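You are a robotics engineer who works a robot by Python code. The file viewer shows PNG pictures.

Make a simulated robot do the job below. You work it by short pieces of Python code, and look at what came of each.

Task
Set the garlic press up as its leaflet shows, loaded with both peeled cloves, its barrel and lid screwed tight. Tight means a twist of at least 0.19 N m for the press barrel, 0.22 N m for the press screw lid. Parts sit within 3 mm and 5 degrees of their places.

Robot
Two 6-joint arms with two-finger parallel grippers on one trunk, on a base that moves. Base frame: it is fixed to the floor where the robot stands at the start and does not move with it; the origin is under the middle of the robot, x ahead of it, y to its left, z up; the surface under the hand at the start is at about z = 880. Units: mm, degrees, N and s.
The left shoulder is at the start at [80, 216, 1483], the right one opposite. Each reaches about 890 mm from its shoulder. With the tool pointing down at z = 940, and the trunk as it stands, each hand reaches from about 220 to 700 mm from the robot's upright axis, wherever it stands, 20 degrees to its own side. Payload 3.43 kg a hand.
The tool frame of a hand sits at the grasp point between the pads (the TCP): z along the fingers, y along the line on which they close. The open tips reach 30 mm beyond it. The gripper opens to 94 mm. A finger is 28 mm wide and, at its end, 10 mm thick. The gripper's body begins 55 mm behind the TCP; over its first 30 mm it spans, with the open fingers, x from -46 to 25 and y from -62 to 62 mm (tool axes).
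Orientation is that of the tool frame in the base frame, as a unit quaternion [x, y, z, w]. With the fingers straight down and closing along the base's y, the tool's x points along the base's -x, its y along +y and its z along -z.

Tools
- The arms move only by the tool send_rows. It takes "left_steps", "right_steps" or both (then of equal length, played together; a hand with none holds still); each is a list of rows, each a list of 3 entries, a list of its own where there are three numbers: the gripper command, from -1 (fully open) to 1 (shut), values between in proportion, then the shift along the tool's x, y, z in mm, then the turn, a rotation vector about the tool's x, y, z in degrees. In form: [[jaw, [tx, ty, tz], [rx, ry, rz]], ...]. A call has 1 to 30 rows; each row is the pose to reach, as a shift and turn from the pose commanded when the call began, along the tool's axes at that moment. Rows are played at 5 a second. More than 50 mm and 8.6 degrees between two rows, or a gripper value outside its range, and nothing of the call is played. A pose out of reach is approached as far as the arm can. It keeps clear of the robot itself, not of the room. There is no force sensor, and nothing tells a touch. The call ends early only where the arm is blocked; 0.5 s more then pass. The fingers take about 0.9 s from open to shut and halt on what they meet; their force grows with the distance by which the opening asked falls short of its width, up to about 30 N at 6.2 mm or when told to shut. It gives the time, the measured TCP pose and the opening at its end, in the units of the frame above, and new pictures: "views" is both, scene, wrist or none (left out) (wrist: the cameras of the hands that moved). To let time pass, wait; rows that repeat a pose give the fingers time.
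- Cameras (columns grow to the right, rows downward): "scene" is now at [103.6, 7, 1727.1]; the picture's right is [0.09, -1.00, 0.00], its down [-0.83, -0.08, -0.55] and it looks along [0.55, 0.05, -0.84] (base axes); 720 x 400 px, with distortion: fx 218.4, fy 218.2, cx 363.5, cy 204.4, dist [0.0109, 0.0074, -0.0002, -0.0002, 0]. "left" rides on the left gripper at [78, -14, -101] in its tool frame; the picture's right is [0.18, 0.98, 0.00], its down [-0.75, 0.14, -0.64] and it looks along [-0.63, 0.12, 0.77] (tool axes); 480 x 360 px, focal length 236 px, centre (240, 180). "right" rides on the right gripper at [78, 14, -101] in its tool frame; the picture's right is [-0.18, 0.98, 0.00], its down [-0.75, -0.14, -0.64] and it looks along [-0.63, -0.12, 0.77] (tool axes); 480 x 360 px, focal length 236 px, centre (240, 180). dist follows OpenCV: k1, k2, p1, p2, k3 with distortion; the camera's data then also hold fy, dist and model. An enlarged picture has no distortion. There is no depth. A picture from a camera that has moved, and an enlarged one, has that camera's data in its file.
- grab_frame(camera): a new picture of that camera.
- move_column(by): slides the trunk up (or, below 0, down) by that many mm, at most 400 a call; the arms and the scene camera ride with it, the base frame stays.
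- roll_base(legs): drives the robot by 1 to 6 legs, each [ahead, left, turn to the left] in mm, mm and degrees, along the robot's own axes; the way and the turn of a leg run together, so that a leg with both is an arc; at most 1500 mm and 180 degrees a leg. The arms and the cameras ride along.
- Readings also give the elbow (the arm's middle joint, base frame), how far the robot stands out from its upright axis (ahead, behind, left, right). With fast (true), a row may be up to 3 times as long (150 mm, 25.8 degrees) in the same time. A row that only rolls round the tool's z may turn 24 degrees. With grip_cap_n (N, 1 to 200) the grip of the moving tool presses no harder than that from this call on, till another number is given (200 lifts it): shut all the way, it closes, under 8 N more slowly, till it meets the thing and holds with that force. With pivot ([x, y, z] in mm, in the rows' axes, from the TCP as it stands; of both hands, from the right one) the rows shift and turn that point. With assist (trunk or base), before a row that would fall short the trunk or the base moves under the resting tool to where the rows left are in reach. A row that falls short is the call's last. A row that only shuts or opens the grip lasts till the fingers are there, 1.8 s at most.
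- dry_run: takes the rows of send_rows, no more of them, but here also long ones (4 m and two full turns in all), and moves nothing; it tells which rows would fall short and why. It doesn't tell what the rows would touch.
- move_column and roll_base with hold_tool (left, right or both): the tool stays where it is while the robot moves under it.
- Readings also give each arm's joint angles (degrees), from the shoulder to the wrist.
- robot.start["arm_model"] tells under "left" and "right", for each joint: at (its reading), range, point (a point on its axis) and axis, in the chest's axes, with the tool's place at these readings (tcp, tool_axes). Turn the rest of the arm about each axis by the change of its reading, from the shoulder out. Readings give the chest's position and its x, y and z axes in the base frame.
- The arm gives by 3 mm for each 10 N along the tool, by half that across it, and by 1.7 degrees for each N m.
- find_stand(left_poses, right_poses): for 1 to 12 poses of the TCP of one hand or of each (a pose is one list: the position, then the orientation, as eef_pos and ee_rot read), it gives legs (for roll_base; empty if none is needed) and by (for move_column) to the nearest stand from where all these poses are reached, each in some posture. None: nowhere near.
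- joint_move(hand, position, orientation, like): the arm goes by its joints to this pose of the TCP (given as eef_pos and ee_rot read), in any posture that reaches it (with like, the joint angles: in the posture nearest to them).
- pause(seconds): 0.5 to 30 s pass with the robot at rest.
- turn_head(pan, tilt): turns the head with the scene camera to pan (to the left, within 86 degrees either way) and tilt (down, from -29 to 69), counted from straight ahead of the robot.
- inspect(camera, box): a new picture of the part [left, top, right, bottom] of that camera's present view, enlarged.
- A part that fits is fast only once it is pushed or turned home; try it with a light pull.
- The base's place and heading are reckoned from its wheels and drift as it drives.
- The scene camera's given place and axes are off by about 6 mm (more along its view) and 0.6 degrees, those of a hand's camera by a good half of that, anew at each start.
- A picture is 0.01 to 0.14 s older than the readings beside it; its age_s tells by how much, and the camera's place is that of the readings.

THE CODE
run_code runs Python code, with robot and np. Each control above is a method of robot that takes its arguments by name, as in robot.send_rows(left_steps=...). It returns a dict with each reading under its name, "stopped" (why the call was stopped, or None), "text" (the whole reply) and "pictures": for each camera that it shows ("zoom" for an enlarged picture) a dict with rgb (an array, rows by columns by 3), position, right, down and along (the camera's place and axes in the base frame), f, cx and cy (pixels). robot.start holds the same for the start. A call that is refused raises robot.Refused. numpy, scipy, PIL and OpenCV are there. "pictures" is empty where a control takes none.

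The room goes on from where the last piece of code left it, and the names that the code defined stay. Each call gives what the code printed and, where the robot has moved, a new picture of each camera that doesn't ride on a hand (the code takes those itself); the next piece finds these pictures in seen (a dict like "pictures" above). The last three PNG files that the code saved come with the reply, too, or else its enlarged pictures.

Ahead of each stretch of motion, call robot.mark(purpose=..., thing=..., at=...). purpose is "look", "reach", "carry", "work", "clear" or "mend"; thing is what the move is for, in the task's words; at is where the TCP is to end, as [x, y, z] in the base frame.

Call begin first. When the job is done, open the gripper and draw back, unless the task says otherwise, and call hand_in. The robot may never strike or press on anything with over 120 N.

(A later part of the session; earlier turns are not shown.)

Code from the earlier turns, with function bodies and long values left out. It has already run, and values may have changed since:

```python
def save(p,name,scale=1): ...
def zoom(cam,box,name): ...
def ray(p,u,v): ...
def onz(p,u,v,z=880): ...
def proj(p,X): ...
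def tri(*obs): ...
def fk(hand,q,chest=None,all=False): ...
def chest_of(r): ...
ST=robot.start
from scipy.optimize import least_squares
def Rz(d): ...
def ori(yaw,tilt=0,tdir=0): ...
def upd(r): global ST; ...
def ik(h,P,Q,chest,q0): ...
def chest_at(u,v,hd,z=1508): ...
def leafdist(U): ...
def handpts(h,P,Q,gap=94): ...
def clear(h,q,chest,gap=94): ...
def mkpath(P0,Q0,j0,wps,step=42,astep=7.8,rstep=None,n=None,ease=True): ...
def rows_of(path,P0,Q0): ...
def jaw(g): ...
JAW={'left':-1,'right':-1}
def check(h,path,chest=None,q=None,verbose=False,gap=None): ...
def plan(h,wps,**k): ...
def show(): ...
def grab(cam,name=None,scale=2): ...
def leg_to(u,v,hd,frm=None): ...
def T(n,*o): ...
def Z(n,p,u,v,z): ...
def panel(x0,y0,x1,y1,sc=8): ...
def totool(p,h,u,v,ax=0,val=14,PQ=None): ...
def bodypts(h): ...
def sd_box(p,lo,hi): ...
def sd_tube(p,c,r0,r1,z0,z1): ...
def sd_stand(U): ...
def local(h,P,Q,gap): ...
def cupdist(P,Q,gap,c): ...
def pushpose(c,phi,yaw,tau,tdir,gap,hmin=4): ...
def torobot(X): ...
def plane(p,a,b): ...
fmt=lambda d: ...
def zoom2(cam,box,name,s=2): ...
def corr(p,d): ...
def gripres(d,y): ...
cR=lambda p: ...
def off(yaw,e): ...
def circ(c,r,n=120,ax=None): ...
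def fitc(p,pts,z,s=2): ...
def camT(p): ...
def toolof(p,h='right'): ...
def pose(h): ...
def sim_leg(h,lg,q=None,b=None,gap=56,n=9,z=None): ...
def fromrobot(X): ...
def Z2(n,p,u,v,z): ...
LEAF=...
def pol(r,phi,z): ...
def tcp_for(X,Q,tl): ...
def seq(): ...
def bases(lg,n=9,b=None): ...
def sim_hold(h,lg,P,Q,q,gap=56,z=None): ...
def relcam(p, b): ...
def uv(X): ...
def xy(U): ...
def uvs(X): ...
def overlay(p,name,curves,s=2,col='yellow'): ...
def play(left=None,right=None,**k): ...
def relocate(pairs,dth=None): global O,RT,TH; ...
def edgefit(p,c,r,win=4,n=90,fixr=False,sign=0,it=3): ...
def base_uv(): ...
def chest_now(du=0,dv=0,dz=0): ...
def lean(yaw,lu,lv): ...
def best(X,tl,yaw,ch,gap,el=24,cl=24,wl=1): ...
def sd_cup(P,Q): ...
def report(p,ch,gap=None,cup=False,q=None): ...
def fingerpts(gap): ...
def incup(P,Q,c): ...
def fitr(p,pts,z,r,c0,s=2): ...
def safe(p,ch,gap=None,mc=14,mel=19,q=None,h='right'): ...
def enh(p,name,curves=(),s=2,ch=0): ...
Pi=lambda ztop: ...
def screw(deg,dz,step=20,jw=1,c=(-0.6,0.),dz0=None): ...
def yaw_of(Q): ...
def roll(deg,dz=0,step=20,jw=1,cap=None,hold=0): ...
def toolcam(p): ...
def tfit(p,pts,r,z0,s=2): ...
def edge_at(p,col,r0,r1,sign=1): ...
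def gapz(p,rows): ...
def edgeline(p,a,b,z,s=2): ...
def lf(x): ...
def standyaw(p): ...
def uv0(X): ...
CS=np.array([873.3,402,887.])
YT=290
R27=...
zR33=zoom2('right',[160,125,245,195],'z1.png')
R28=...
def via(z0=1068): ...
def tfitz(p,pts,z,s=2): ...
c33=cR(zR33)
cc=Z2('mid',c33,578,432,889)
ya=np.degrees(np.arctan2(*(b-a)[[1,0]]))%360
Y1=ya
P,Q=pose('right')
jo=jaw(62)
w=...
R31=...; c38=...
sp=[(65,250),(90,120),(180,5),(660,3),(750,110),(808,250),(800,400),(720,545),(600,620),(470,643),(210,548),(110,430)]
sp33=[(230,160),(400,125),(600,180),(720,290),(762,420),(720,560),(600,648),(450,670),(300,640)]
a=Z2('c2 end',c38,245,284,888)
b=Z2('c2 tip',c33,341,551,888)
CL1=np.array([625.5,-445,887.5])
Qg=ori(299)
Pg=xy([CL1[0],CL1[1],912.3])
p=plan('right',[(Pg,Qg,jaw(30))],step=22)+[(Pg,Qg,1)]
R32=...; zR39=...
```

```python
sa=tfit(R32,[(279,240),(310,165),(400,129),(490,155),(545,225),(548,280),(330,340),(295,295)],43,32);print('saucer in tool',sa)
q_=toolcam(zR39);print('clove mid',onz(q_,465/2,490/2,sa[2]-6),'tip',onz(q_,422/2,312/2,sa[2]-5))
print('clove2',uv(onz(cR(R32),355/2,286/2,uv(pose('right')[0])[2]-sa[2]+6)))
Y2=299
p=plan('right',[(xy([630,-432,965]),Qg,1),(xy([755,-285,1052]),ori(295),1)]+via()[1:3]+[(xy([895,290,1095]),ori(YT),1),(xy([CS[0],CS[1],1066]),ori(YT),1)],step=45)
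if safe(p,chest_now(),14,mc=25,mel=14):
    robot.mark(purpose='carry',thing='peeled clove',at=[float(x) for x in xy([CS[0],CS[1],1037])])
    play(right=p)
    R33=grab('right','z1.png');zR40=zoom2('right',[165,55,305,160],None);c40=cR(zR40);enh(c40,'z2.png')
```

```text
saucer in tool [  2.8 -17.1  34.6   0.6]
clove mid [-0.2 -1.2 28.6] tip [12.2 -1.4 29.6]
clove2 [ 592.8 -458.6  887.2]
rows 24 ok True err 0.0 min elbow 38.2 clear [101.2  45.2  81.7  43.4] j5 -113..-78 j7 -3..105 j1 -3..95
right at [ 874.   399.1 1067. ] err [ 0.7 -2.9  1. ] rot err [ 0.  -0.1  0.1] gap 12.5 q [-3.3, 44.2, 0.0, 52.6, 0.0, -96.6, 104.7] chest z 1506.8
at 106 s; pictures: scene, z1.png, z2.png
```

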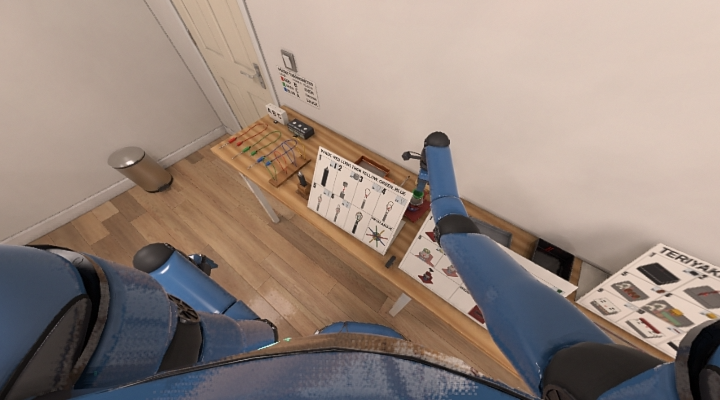

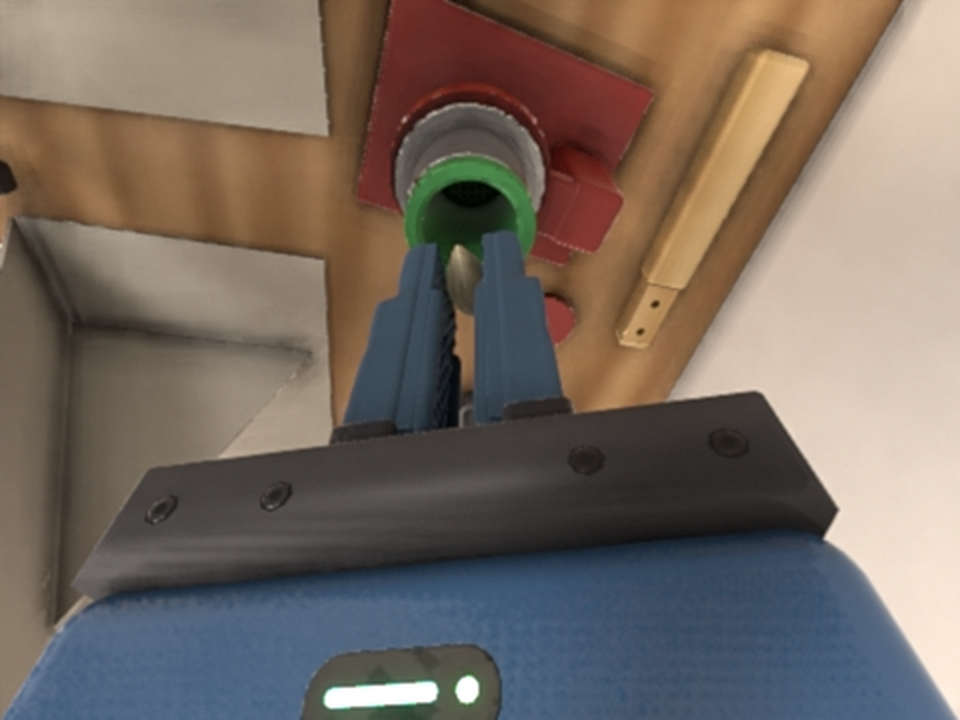

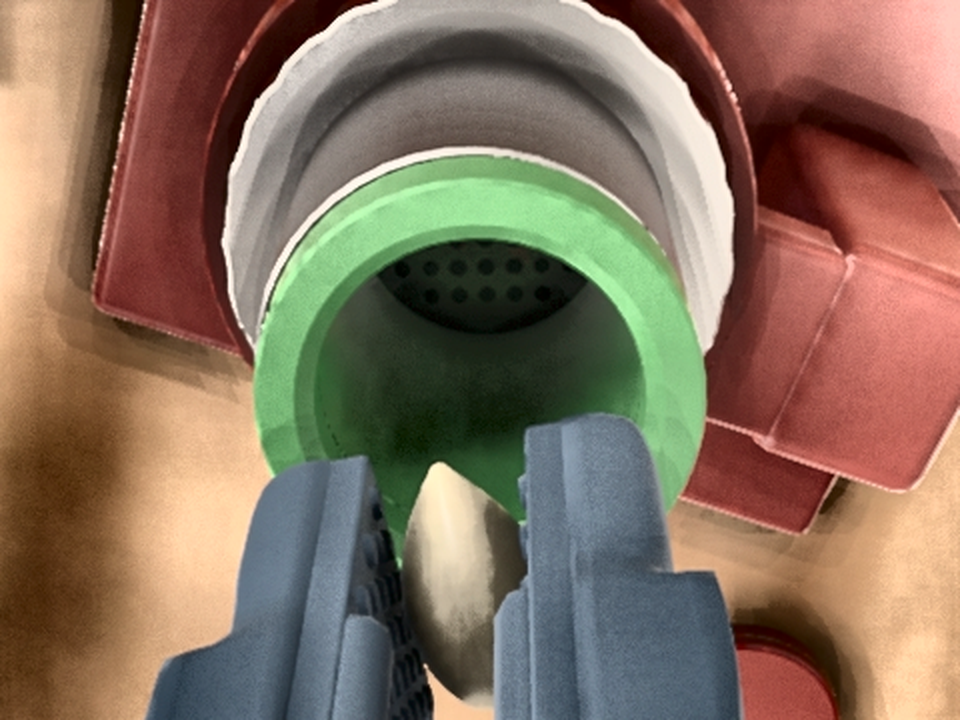

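```python
import inspect as _i
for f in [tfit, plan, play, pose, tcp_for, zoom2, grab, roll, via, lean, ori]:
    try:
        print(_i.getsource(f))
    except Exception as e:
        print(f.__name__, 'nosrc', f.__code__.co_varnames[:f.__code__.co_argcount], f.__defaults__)
pts=[(253,390),(275,305),(360,210),(480,178),(600,215),(680,300),(706,390),(695,470)]
print(tfit(zR40,pts,24.4,63))
zR41=zoom2('right',[140,90,340,240],'zR41')
```

```text
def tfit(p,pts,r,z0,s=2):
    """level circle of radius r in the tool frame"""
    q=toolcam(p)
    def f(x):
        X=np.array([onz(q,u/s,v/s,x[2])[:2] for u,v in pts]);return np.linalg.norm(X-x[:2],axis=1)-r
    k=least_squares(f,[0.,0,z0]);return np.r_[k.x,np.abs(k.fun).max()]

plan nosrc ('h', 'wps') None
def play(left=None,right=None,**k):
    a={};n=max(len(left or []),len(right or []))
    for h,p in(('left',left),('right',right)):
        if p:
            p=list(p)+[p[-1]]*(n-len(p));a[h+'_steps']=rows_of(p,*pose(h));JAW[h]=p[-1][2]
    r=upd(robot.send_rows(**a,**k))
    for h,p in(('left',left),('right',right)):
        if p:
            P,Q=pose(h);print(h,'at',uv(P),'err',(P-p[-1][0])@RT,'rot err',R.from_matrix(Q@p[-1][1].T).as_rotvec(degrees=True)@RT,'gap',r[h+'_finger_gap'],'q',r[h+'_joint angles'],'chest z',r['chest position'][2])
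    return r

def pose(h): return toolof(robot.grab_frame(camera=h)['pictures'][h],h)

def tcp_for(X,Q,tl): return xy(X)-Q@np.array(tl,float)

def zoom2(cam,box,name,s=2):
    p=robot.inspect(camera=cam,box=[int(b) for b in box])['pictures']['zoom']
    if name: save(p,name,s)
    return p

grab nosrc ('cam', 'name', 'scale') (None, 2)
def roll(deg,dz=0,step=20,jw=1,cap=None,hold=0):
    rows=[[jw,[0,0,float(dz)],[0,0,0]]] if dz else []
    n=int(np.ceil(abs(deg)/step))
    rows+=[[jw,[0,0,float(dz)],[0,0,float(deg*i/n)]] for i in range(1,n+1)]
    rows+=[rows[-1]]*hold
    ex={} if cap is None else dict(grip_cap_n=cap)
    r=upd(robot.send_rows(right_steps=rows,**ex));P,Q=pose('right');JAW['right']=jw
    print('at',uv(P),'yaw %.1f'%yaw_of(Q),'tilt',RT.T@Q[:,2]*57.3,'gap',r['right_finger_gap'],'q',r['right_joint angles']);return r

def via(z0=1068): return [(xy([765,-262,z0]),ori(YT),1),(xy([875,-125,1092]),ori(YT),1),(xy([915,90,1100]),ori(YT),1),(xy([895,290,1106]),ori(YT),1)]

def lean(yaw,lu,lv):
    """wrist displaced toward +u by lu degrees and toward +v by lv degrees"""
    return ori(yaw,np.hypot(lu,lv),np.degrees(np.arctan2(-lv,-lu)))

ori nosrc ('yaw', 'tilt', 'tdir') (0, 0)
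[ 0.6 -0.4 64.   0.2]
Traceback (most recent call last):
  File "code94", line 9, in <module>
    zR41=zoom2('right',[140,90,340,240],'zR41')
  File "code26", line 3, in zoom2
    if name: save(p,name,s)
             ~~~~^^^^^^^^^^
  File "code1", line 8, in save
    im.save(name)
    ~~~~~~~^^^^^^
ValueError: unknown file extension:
at 106 s; pictures: 399_zoom.png
```

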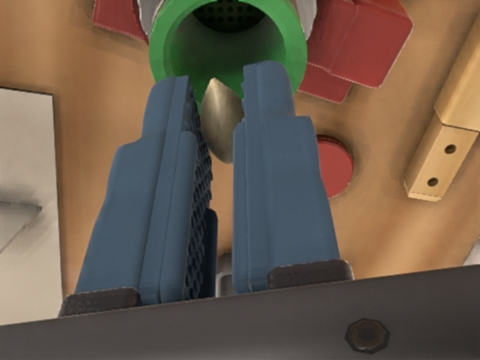

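```python
P,Q=pose('right');print(uv(P),JAW, jaw(30))
tgt=P+Q@np.array([0.8,-5.0,31.5])
robot.mark(purpose="carry",thing="peeled clove",at=[float(x) for x in tgt])
rows=[[1,[0.3,-2,11],[0,0,0]],[1,[0.7,-4.3,22],[0,0,0]],[1,[0.8,-5,29],[0,0,0]],[1,[0.8,-5,31.5],[0,0,0]]]
r=upd(robot.send_rows(right_steps=rows))
print(uv(pose('right')[0]),r['right_finger_gap'],r['stopped'])
zR42=zoom2('right',[160,100,320,220],'zR42.png')
```

```text
[ 874.   399.1 1067. ] {'left': -1.0, 'right': 1.0} 0.36170212765957444
[ 868.6  399.7 1035.5] 12.5 None
at 107 s; pictures: scene, zR42.png
```

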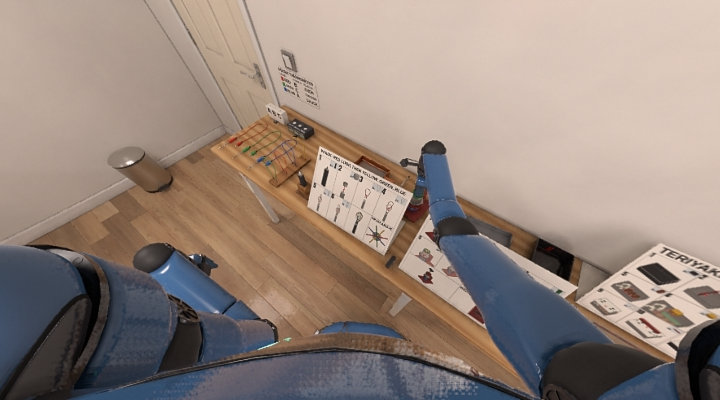

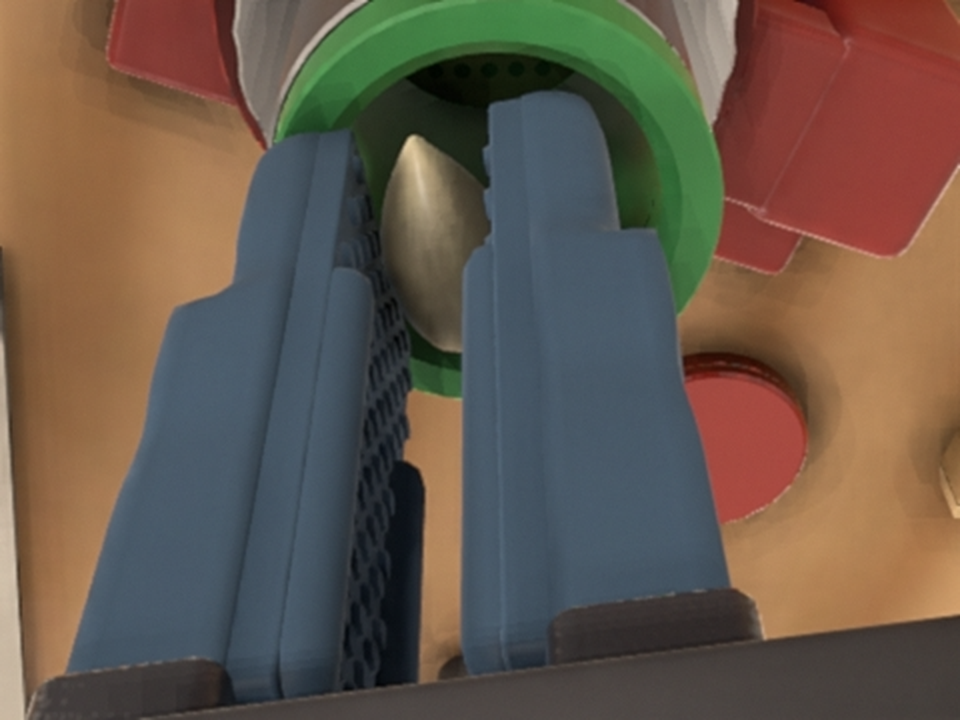

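```python
q=toolcam(zR42)
print(onz(q,415/2,137/2,28.6),onz(q,460/2,352/2,28.6))
print(tfit(zR42,[(285,128),(330,55),(390,12),(620,15),(690,85),(720,190),(705,270),(430,394)],24.4,33))
P,Q=pose('right')
robot.mark(purpose="clear",thing="peeled clove",at=[float(x) for x in P+[0,0,45]])
j=jaw(30)
rows=[[j,[0,0,0],[0,0,0]],[j,[0,0,0],[0,0,0]],[j,[0,2,-12],[0,0,0]],[j,[0,4,-30],[0,0,0]],[j,[0,5,-48],[0,0,0]]]
r=upd(robot.send_rows(right_steps=rows));JAW['right']=j
print(uv(pose('right')[0]),r['right_finger_gap'],r['stopped'])
zR43=zoom2('right',[160,80,320,200],'zR43.png')
```

```text
[12.5 -1.2 28.6] [-13.7  -1.7  28.6]
[-0.4  4.7 33.5  0.6]
[ 872.8  400.3 1084.6] 29.7 None
at 109 s; pictures: scene, zR43.png
```

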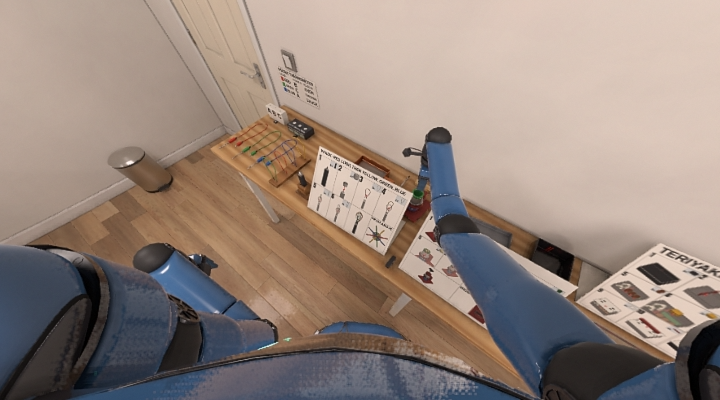

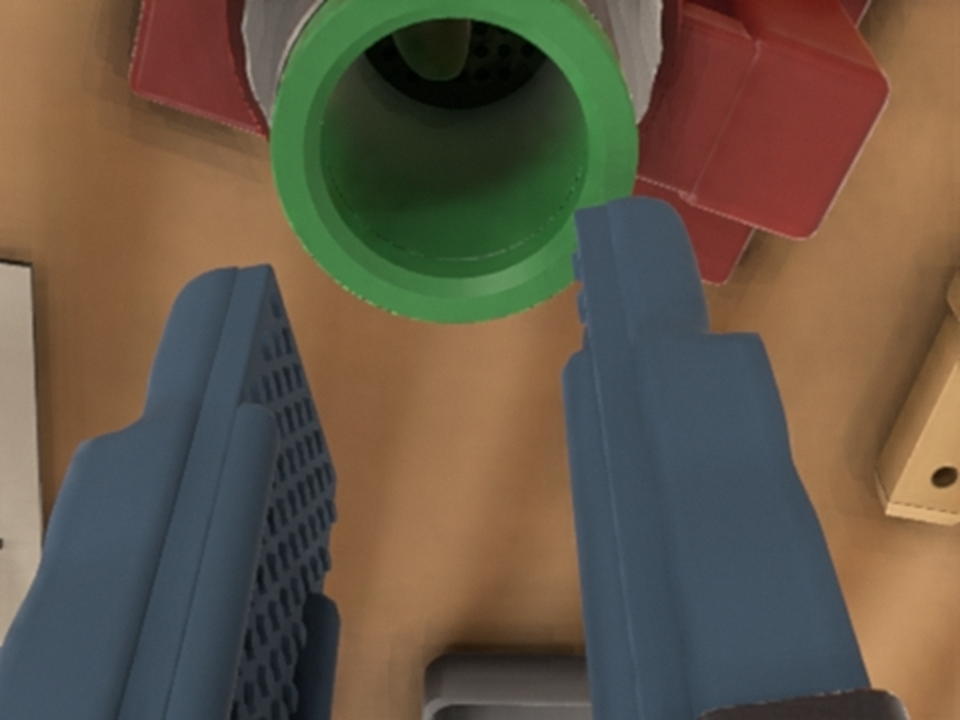

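```python
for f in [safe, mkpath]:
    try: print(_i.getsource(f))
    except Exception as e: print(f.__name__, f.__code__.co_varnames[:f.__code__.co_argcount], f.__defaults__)
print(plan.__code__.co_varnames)
j=jaw(30)
V=[(p,q_,j) for p,q_,_ in via()[::-1]]
for Qc in [ori(300), lean(300,-3,5), lean(300,-4,8)]:
    wps=V+[(xy([650,-395,1010]),Qc,j),(tcp_for([591,-458,887.5],Qc,[0,0,70]),Qc,j)]
    p=plan('right',wps,step=45,astep=7)
    print(len(p)); print(safe(p,chest_now(),30))
    p2=p+[(tcp_for([591,-458,887.5],Qc,[0,0,26]),Qc,j)]
    print(robot.dry_run(right_steps=rows_of(p2[1::2]+[p2[-1]],*pose('right')))['text'][:600])
```

```text
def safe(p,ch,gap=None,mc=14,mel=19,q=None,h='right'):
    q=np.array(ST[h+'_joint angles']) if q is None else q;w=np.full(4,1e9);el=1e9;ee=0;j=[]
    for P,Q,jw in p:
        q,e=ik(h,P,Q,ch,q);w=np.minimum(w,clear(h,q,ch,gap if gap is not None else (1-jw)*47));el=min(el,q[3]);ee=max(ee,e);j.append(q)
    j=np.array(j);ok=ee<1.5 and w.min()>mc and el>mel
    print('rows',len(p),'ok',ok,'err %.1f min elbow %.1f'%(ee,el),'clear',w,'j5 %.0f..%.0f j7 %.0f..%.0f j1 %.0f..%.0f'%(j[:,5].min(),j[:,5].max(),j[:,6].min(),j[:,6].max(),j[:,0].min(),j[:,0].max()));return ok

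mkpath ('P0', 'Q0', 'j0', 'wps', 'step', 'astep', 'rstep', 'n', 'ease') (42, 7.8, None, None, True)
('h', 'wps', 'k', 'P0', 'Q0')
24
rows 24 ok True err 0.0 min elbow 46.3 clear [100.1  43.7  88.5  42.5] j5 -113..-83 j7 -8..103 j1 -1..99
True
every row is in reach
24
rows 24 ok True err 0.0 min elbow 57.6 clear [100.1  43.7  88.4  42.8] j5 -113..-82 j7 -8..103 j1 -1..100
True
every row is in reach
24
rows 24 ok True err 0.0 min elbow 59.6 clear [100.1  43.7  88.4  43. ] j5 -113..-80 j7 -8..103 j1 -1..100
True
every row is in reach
at 109 s; pictures: scene
```

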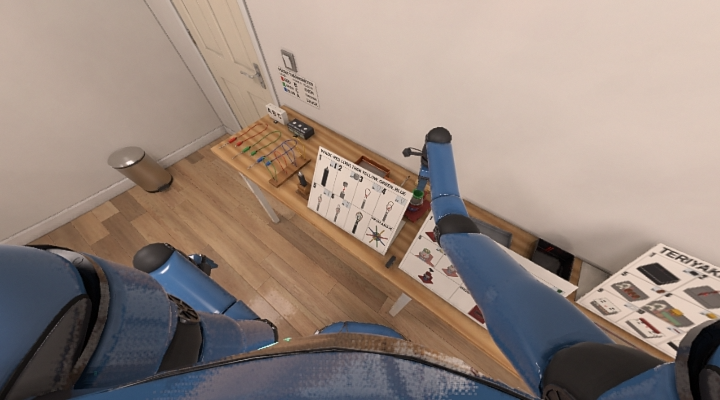

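```python
Qc=ori(300)
wps=V+[(xy([650,-395,1010]),Qc,j),(tcp_for([591,-458,887.5],Qc,[0,0,62]),Qc,j)]
p=plan('right',wps,step=45,astep=7)
p2=p+[(tcp_for([591,-458,887.5],Qc,[0,0,26]),Qc,j)]
safe(p2,chest_now(),30,mel=0)
robot.mark(purpose="reach",thing="second peeled clove",at=[float(x) for x in p2[-1][0]])
r=play(right=p)
zR44=zoom2('right',[160,80,320,200],'zR44.png')
g44=grab('right','g44.png')
```

```text
rows 25 ok True err 0.0 min elbow 26.9 clear [100.1  43.7  88.8  41.3] j5 -113..-70 j7 -8..103 j1 -1..99
right at [ 588.2 -456.   944.1] err [-2.8  2.  -5.4] rot err [ 0.4  0.  -0.4] gap 29.7 q [99.6, 37.6, 0.0, 42.3, 0.3, -80.3, -7.8] chest z 1506.8
at 114 s; pictures: scene, zR44.png, g44.png
```

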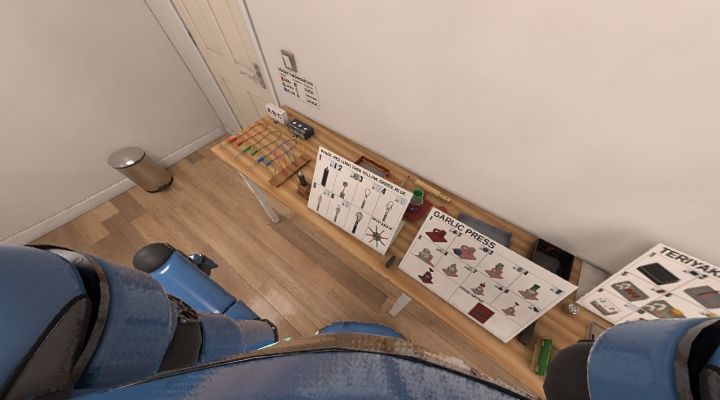

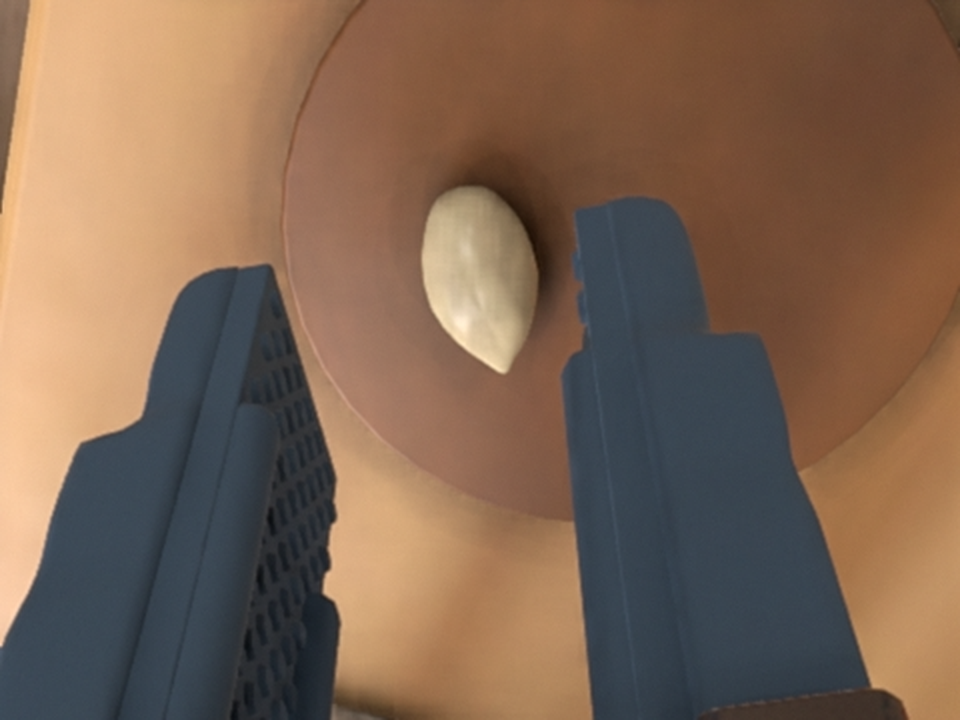

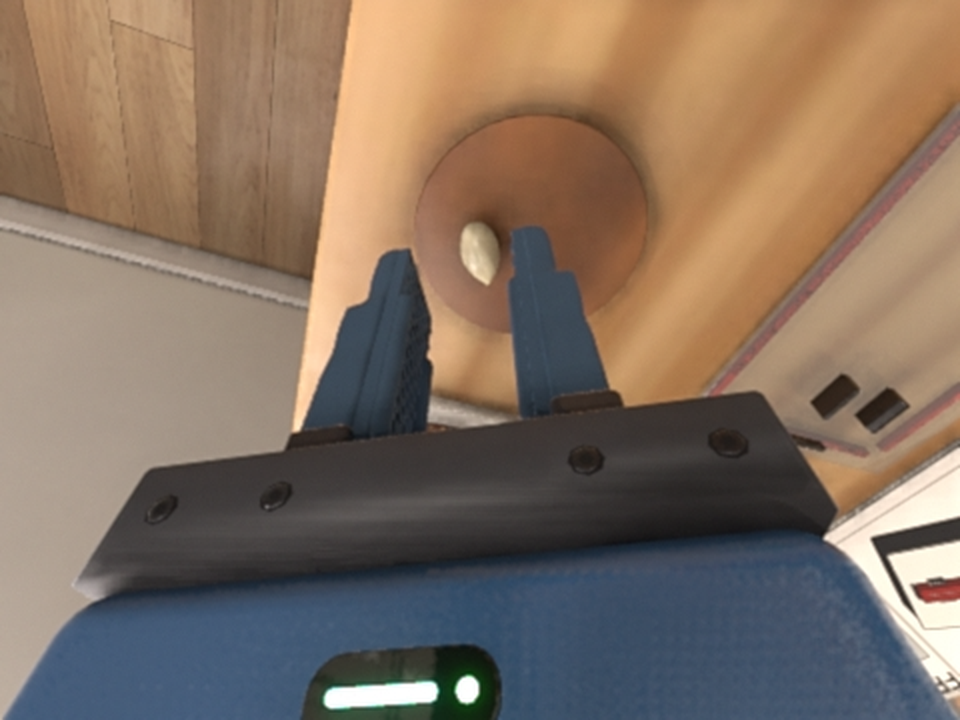

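```python
print([k for k in r.keys()])
print(uv(np.array(r['right_eef_pos'])) if 'right_eef_pos' in r else None)
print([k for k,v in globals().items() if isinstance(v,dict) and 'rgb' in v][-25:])
q=toolcam(zR44)
for z in (54,57,60,62):
    A=[onz(q,u/2,v/2,z) for u,v in [(468,186),(504,373),(422,262),(538,272)]]
    print(z,np.round(A,1).tolist(), np.linalg.norm(A[0]-A[1]), np.linalg.norm(A[2]-A[3]))
pts=[(416,215),(440,155),(490,122),(540,114),(600,132),(640,180),(647,225),(625,280),(500,332),(450,305)]
q=toolcam(g44)
for z in (60,63,66,69):
    X=np.array([onz(q,u/2,v/2,z)[:2] for u,v in pts])
    k=least_squares(lambda x:np.linalg.norm(X-x[:2],axis=1)-x[2],[0,0,40]);print(z,k.x,np.abs(k.fun).max())
```

```text
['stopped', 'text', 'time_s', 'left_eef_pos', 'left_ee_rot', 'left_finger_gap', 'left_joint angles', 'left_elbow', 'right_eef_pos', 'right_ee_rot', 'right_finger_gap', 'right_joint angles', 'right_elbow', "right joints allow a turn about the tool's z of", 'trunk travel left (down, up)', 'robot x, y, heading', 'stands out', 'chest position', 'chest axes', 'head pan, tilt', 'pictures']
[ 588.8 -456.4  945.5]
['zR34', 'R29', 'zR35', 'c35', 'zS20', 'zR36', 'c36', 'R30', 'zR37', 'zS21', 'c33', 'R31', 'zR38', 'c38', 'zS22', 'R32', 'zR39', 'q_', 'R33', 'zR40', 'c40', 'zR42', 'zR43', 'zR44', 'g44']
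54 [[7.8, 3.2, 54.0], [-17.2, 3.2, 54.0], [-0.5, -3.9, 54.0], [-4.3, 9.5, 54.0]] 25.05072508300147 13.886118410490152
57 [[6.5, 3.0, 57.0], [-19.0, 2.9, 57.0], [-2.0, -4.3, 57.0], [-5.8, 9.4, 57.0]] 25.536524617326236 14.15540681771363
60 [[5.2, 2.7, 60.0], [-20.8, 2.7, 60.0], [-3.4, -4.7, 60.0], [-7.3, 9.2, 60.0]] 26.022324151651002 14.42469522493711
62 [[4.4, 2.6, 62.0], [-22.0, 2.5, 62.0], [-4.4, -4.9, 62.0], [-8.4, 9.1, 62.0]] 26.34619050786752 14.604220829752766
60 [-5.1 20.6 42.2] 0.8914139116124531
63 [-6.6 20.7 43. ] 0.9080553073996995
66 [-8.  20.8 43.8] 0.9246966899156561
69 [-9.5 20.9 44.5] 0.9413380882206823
at 114 s; pictures: none, as the robot has not moved
```

```python
for n in ['R31','R32','zR38','zR39','c38']:
    p_=globals()[n]
    try:
        P_,Q_=toolof(p_,'right') if n.startswith('R') else (None,None)
    except Exception as e: P_=None
    print(n,uv(p_['position']),None if P_ is None else uv(P_),p_['f'])
save(R31,'a.png',2);save(R32,'b.png',2)
```

```text
R31 [ 605.  -365.  1061.9] [ 625.2 -442.6  961. ] 235.9
R32 [ 602.  -369.5 1017.2] [ 626.9 -445.1  915.8] 235.9
zR38 [ 605.  -365.  1061.9] None 809.0
zR39 [ 602.  -369.5 1017.2] None 1132.5
c38 [ 607.6 -367.8 1061.2] None 809.0
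at 114 s; pictures: a.png, b.png
```

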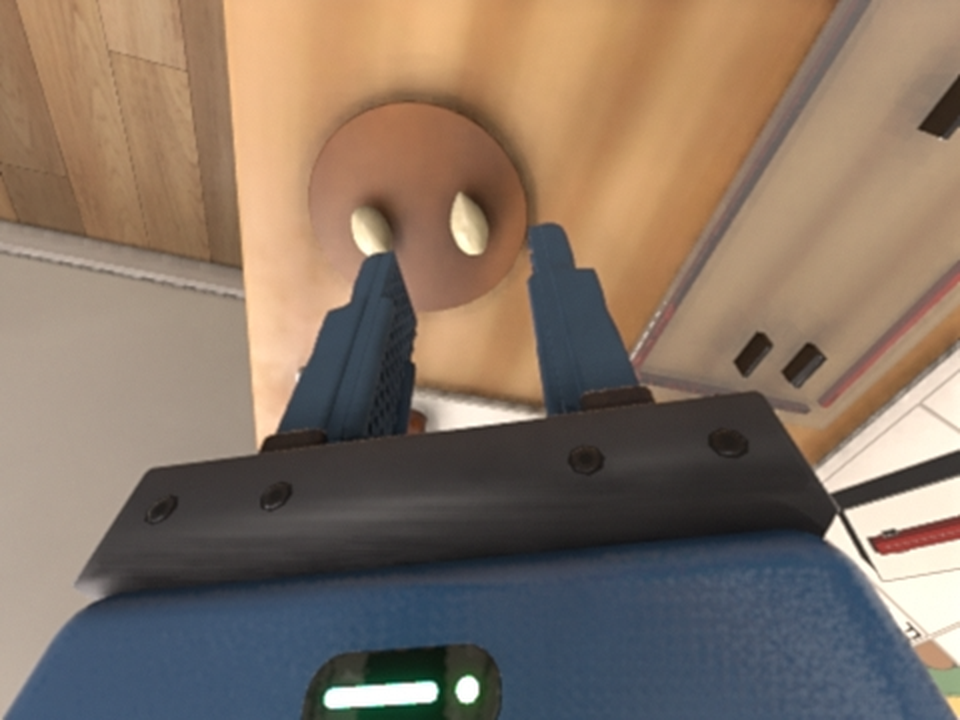

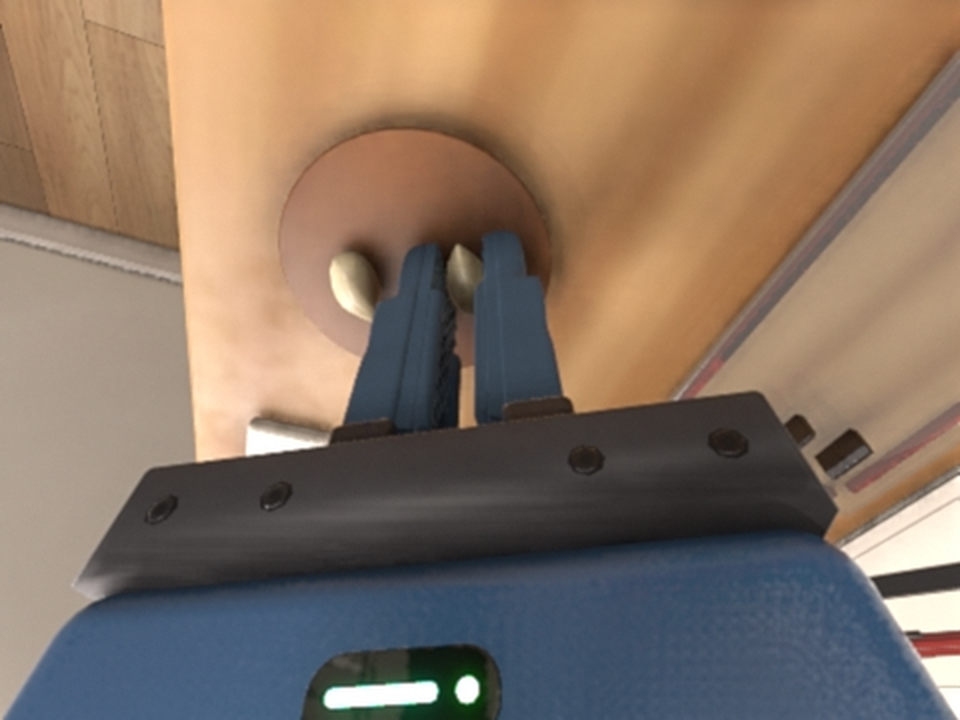

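```python
def cfit(p,pts,z):
    q=toolcam(p);X=np.array([onz(q,u/2,v/2,z)[:2] for u,v in pts])
    k=least_squares(lambda x:np.linalg.norm(X-x[:2],axis=1)-x[2],[X[:,0].mean(),X[:,1].mean(),30]);return np.r_[k.x,np.abs(k.fun).max()]
pb=[(279,235),(296,182),(340,143),(400,128),(460,140),(515,178),(546,230),(550,265),(310,315),(355,353)]
rb=cfit(R32,pb,34.6);print(rb)
print(tfit(g44,pts,rb[2],63))
pa=[(308,198),(325,142),(365,110),(410,101),(470,118),(510,160),(526,215),(505,275),(450,309),(335,268)]
print(tfit(R31,pa,rb[2],80))
```

```text
[  3.4 -17.   42.6   0.5]
[-5.8 20.7 61.6  0.9]
[  1.9 -21.1  77.8   0.3]
at 114 s; pictures: none, as the robot has not moved
```

```python
j=JAW['right']
rows=[[j,[-3,2.4,13],[0,0,0]],[j,[-4.8,3.4,24],[0,0,0]],[j,[-4.8,3.4,28.5],[0,0,0]],[1,[-4.8,3.4,28.5],[0,0,0]]]
r=upd(robot.send_rows(right_steps=rows,grip_cap_n=6));JAW['right']=1
print(uv(pose('right')[0]),r['right_finger_gap'],r['stopped'])
zR45=zoom2('right',[180,100,300,190],'zR45.png')
```

```text
[ 593.8 -457.   916.3] 12.8 None
at 117 s; pictures: scene, zR45.png
```

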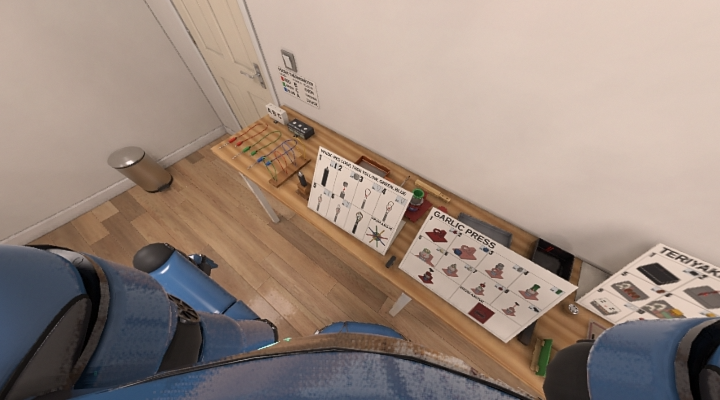

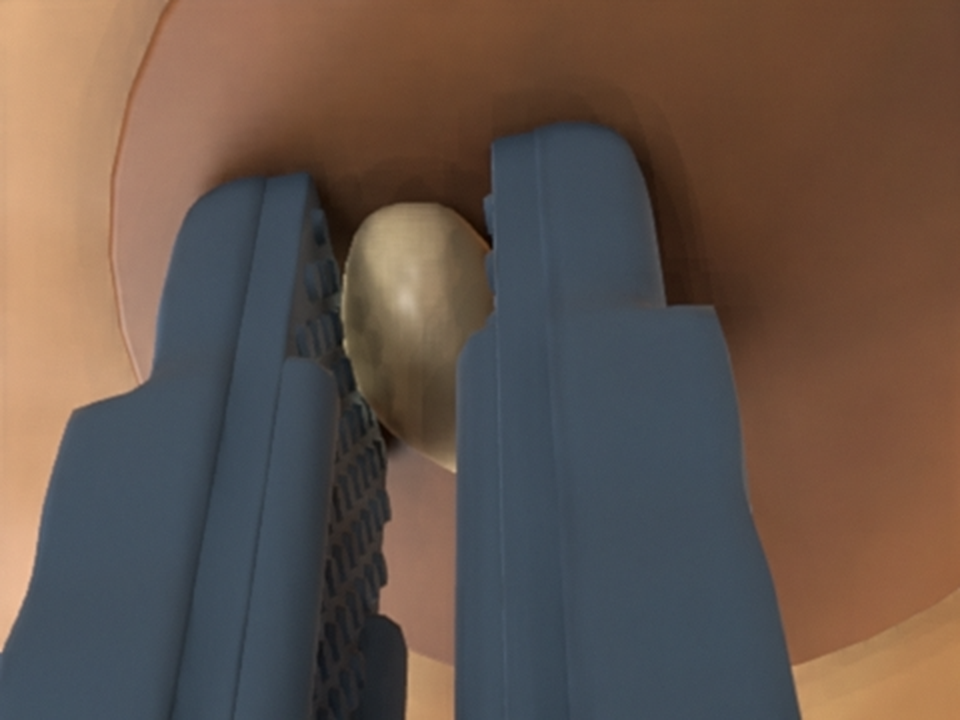

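```python
q=toolcam(zR45);print([onz(q,u/2,v/2,27.5) for u,v in [(415,203),(465,475),(342,310)]])
P,Q=pose('right');Pu=uv(P)
wps=[(xy([Pu[0]+4,Pu[1]+4,960]),ori(300),1),(xy([660,-385,1018]),ori(295),1)]+via()+[(xy([880,378,1100]),ori(YT),1),(xy([876.5,400.5,1064]),ori(YT),1)]
p=plan('right',wps,step=44,astep=7)
ok=safe(p,chest_now(),14)
if ok:
    robot.mark(purpose="carry",thing="second peeled clove",at=[float(x) for x in xy([879,401,1036])])
    r=play(right=p)
    zR46=zoom2('right',[160,80,320,200],'zR46.png')
```

```text
[array([11.1,  0.2, 27.5]), array([-13.7,  -0.7,  27.5]), array([ 3.3, -7.2, 27.5])]
rows 26 ok True err 0.0 min elbow 39.4 clear [100.9  44.4  84.4  41. ] j5 -113..-78 j7 -7..105 j1 -3..99
right at [ 874.3  400.6 1068.1] err [-2.2  0.1  4.1] rot err [ 0.2 -0.1  0.5] gap 12.7 q [-3.2, 44.4, 0.0, 52.4, 0.1, -96.4, 104.3] chest z 1505.6
at 122 s; pictures: scene, zR46.png
```

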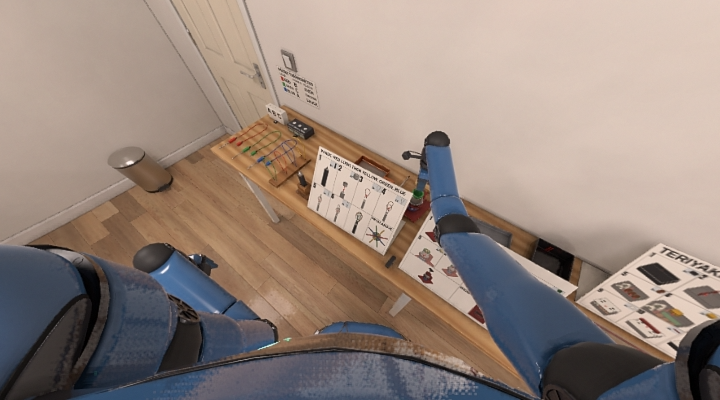

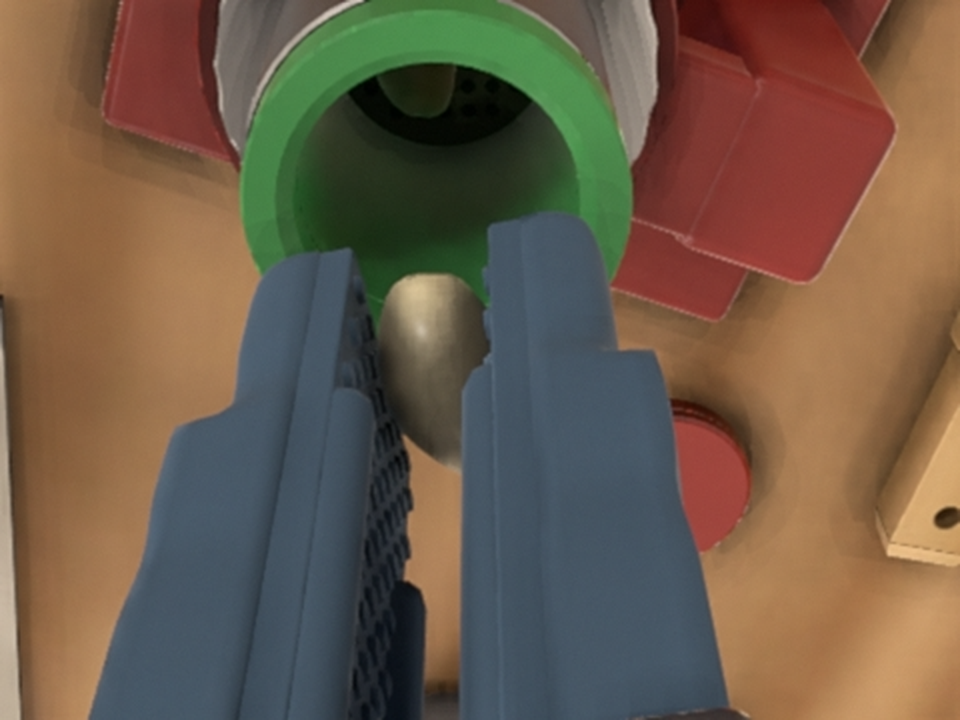

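```python
s=tfit(zR46,[(240,190),(258,110),(300,50),(360,8),(520,10),(580,58),(622,130),(633,195),(255,260)],24.4,63);print(s)
q=toolcam(zR46)
print([onz(q,u/2,v/2,27.5) for u,v in [(430,274),(462,472),(378,350)]])
for z in (118,123,128):
    print(z,cfit(zR46,[(350,95),(380,125),(440,144),(500,128),(530,100)],z),[onz(q,u/2,v/2,z-6) for u,v in [(380,75),(455,75),(425,117)]])
```

```text
[ 1.5 -1.9 66.1  0.5]
[array([11. ,  0. , 27.5]), array([-13. ,  -1.3,  27.5]), array([ 3.5, -7. , 27.5])]
118 [ 4.4 -1.6 16.9  0. ] [array([  2.3, -11.2, 112. ]), array([  0.3,  -0.2, 112. ]), array([ -5.2,  -5.9, 112. ])]
123 [ 2.8 -2.  17.2  0. ] [array([  0.6, -11.9, 117. ]), array([ -1.5,  -0.6, 117. ]), array([ -7.1,  -6.4, 117. ])]
128 [ 1.1 -2.4 17.6  0. ] [array([ -1.1, -12.5, 122. ]), array([ -3.2,  -1. , 122. ]), array([ -8.9,  -6.9, 122. ])]
at 122 s; pictures: none, as the robot has not moved
```

```python
rows=[[1,[1,3,11],[0,0,0]],[1,[2,6,23],[0,0,0]],[1,[2.3,7.2,30],[0,0,0]],[1,[2.3,7.2,33],[0,0,0]]]
r=upd(robot.send_rows(right_steps=rows))
print(uv(pose('right')[0]),r['right_finger_gap'],r['stopped'])
zR47=zoom2('right',[160,100,320,220],'zR47.png')
```

```text
[ 880.4  405.7 1035.8] 12.7 None
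at 124 s; pictures: scene, zR47.png
```

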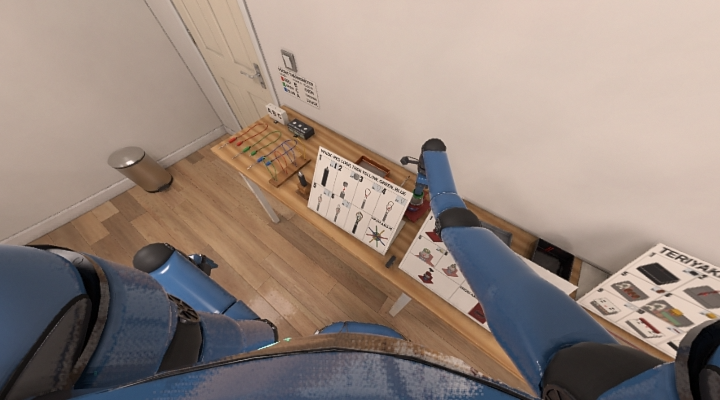

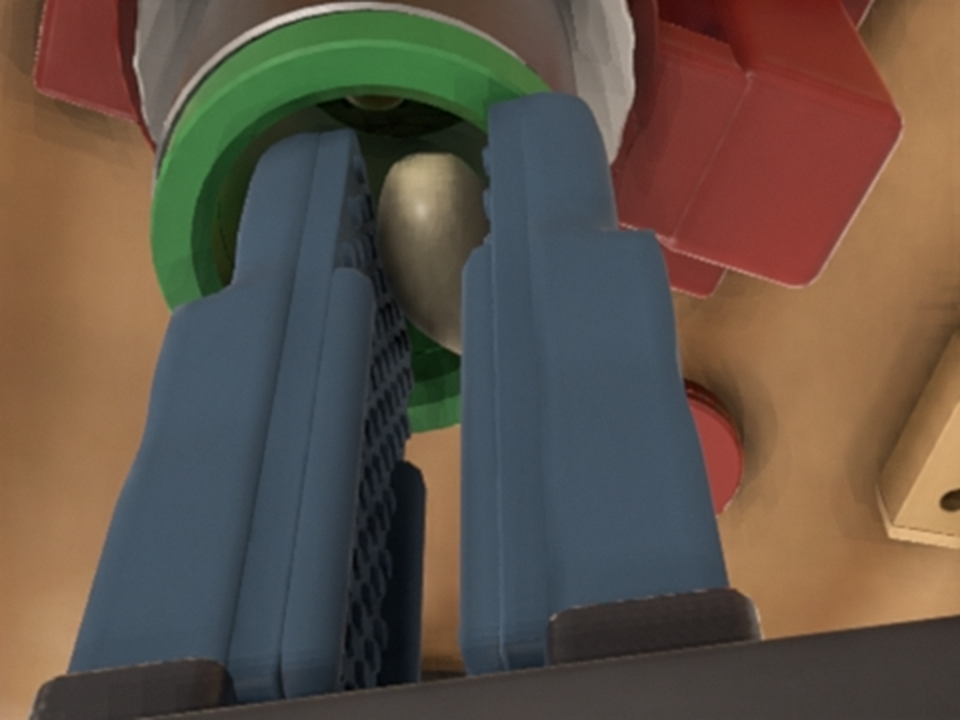

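```python
s=tfit(zR47,[(151,230),(165,160),(215,95),(280,56),(360,38),(450,48),(520,85),(170,305),(435,429)],24.4,33);print(s)
P,Q=pose('right')
if np.hypot(-13-s[0],-1.3-s[1])<17.5 and np.hypot(11-s[0],0-s[1])<17.5:
    robot.mark(purpose="clear",thing="second peeled clove",at=[float(x) for x in P+[0,0,60]])
    j=jaw(30)
    rows=[[j,[0,0,0],[0,0,0]],[j,[0,0,0],[0,0,0]],[j,[-2,-2,-15],[0,0,0]],[j,[-8,-5,-38],[0,0,0]],[j,[-18,-7,-62],[0,0,0]]]
    r=upd(robot.send_rows(right_steps=rows));JAW['right']=j
    print(uv(pose('right')[0]),r['right_finger_gap'],r['stopped'])
    zR48=zoom2('right',[170,40,310,145],'zR48.png')
```

```text
[-2.2 -8.2 32.1  0.2]
[ 880.   384.5 1096. ] 30.7 None
at 126 s; pictures: scene, zR48.png
```

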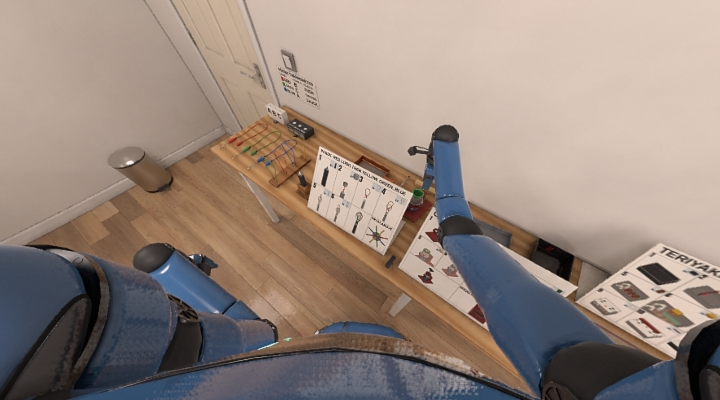

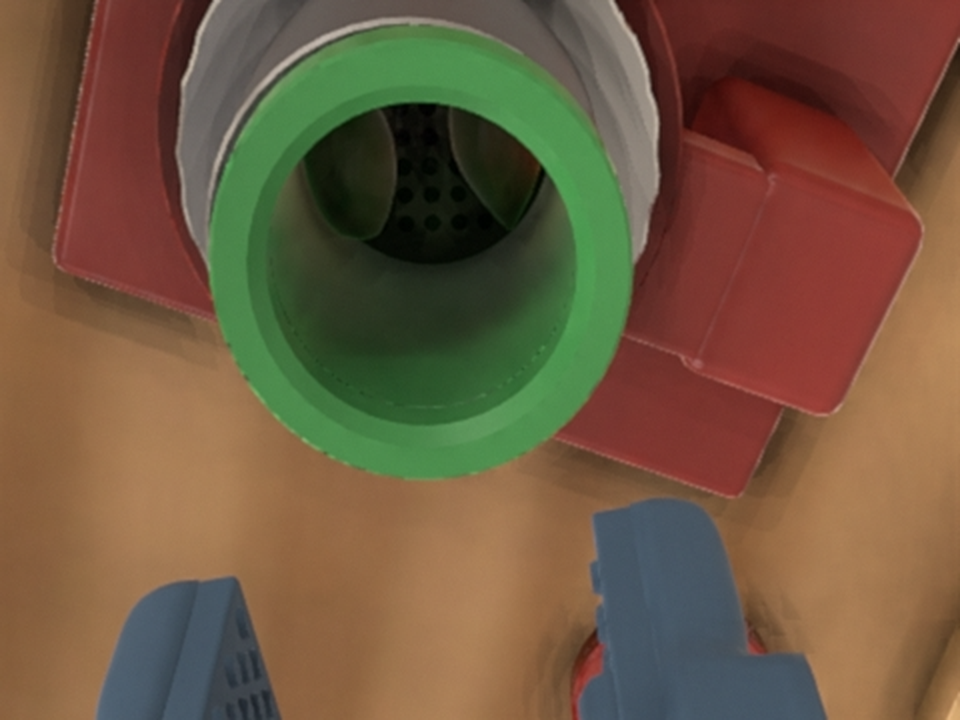

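```python
print(LEAF); print(base_uv()); print(ST['stands out'],ST['left_joint angles'],uv(pose('left')[0]),ST['trunk travel left (down, up)'])
```

```text
## clear ('h', 'q', 'chest', 'gap') (94,)
## ik ('h', 'P', 'Q', 'chest', 'q0') None
## chest_at ('u', 'v', 'hd', 'z') (1508,)
## check ('h', 'path', 'chest', 'q', 'verbose', 'gap') (None, None, False, None)
[{'u0': 588, 'u1': 745, 'v0': -110, 'v1': 311, 'z1': 1147}, {'u0': 596, 'u1': 753, 'v0': 386, 'v1': 815, 'z1': 1147}, {'u0': 862, 'u1': 1015, 'v0': -680, 'v1': -255, 'z1': 1150}]
[201.9 199.6  31.7]
[728.0, 370.0, 615.0, 355.0] [61.0, 0.2, 0.0, 110.1, 0.2, -110.5, -130.8] [ 140.7  774.3 1015.4] [-839.0, 1.0]
at 126 s; pictures: none, as the robot has not moved
```

```python
j=jaw(40)
SW=[(xy([897,290,1104]),ori(YT),j),(xy([915,90,1100]),ori(YT),j),(xy([875,-115,1092]),ori(YT),j),(xy([830,-200,1080]),ori(YT),j)]
p=plan('right',SW,step=45,astep=7)
print(safe(p,chest_now(),40))
q=np.array(ST['right_joint angles']);ch=chest_now()
for P_,Q_,_ in p: q,e=ik('right',P_,Q_,ch,q)
print(q)
b=base_uv();lg=leg_to(b[0]+40,b[1]-590,b[2]);print(lg)
sim_leg('right',lg,q=q,gap=40)
sim_leg('left',lg,gap=94,n=4)
ch2=chest_at(b[0]+40,b[1]-590,b[2],z=1506)
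for X in ([857,-819,930],[975,-756,917]):
    print(ik('right',xy(X),ori(290),ch2,q))
```

```text
rows 15 ok True err 0.0 min elbow 62.3 clear [99.4 43.3 87.4 52.1] j5 -113..-104 j7 40..101 j1 0..61
True
[  61.4   28.9    0.    82.    -0.  -111.    40.1]
[-275.9958297556759, -522.9974206030809, 0.0]
  base [201.9 199.6  31.7] tcp [ 832.9 -198.2 1082.7] [132.5  56.5  90.6  55.7] umax 907
  base [206.9 125.8  31.7] tcp [ 837.9 -272.  1082.7] [128.4  82.2 133.2  77.6] umax 912
  base [211.9  52.1  31.7] tcp [ 842.9 -345.7 1082.7] [142.  130.8 128.8  73.2] umax 917
  base [216.9 -21.7  31.7] tcp [ 847.9 -419.5 1082.7] [179.2 178.6 124.5  68.9] umax 922
  base [221.9 -95.4  31.7] tcp [ 852.9 -493.2 1082.7] [231.1 174.7 120.1  64.5] umax 927
  base [ 226.9 -169.2   31.7] tcp [ 857.9 -567.  1082.7] [291.  170.9 115.8  60.2] umax 932
  base [ 231.9 -242.9   31.7] tcp [ 862.9 -640.7 1082.7] [340.4 167.2 111.4  55.8] umax 937
  base [ 236.9 -316.7   31.7] tcp [ 867.9 -714.5 1082.7] [336.1 166.4 111.   60.9] umax 942
  base [ 241.9 -390.4   31.7] tcp [ 872.9 -788.2 1082.7] [331.7 187.6 138.7  97.8] umax 947
  base [201.9 199.6  31.7] tcp [ 140.9  772.7 1016. ] [460.  477.  475.7 422.4] umax 215
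  base [215.2   2.9  31.7] tcp [ 154.2  576.  1016. ] [441.6 458.6 464.  409.5] umax 228
  base [ 228.6 -193.7   31.7] tcp [ 167.5  379.4 1016. ] [430.1 447.1 450.3 396.7] umax 242
  base [ 241.9 -390.4   31.7] tcp [ 180.9  182.7 1016. ] [418.9 435.9 434.  376.2] umax 255
(array([ 65.2,  29.1,   0. ,  54.4,  -0. , -83.5,  36.5]), 1.15588439599447e-08)
(array([ 53.8,  51. ,   0. ,  12.5,  -0. , -61.5,  47.9]), 21.52071706337348)
at 126 s; pictures: none, as the robot has not moved
```

```python
robot.mark(purpose="reach",thing="white plunger",at=[float(x) for x in xy([857,-819,930])])
r=play(right=p)
if r['stopped'] is None:
    B0=base_uv().copy()
    r=upd(robot.roll_base(legs=[lg]));print(r['stopped'],base_uv(),uv(pose('right')[0]))
    R50=grab('right','R50.png')
```

```text
right at [ 831.5 -199.5 1081. ] err [1.5 0.5 1. ] rot err [-0.1  0.2  0.1] gap 40.4 q [61.2, 29.1, 0.0, 81.9, -0.1, -111.1, 40.2] chest z 1507.6
None [ 243.6 -400.1   32.8] [ 880.3 -785.3 1083.2]
at 135 s; pictures: scene, R50.png
```

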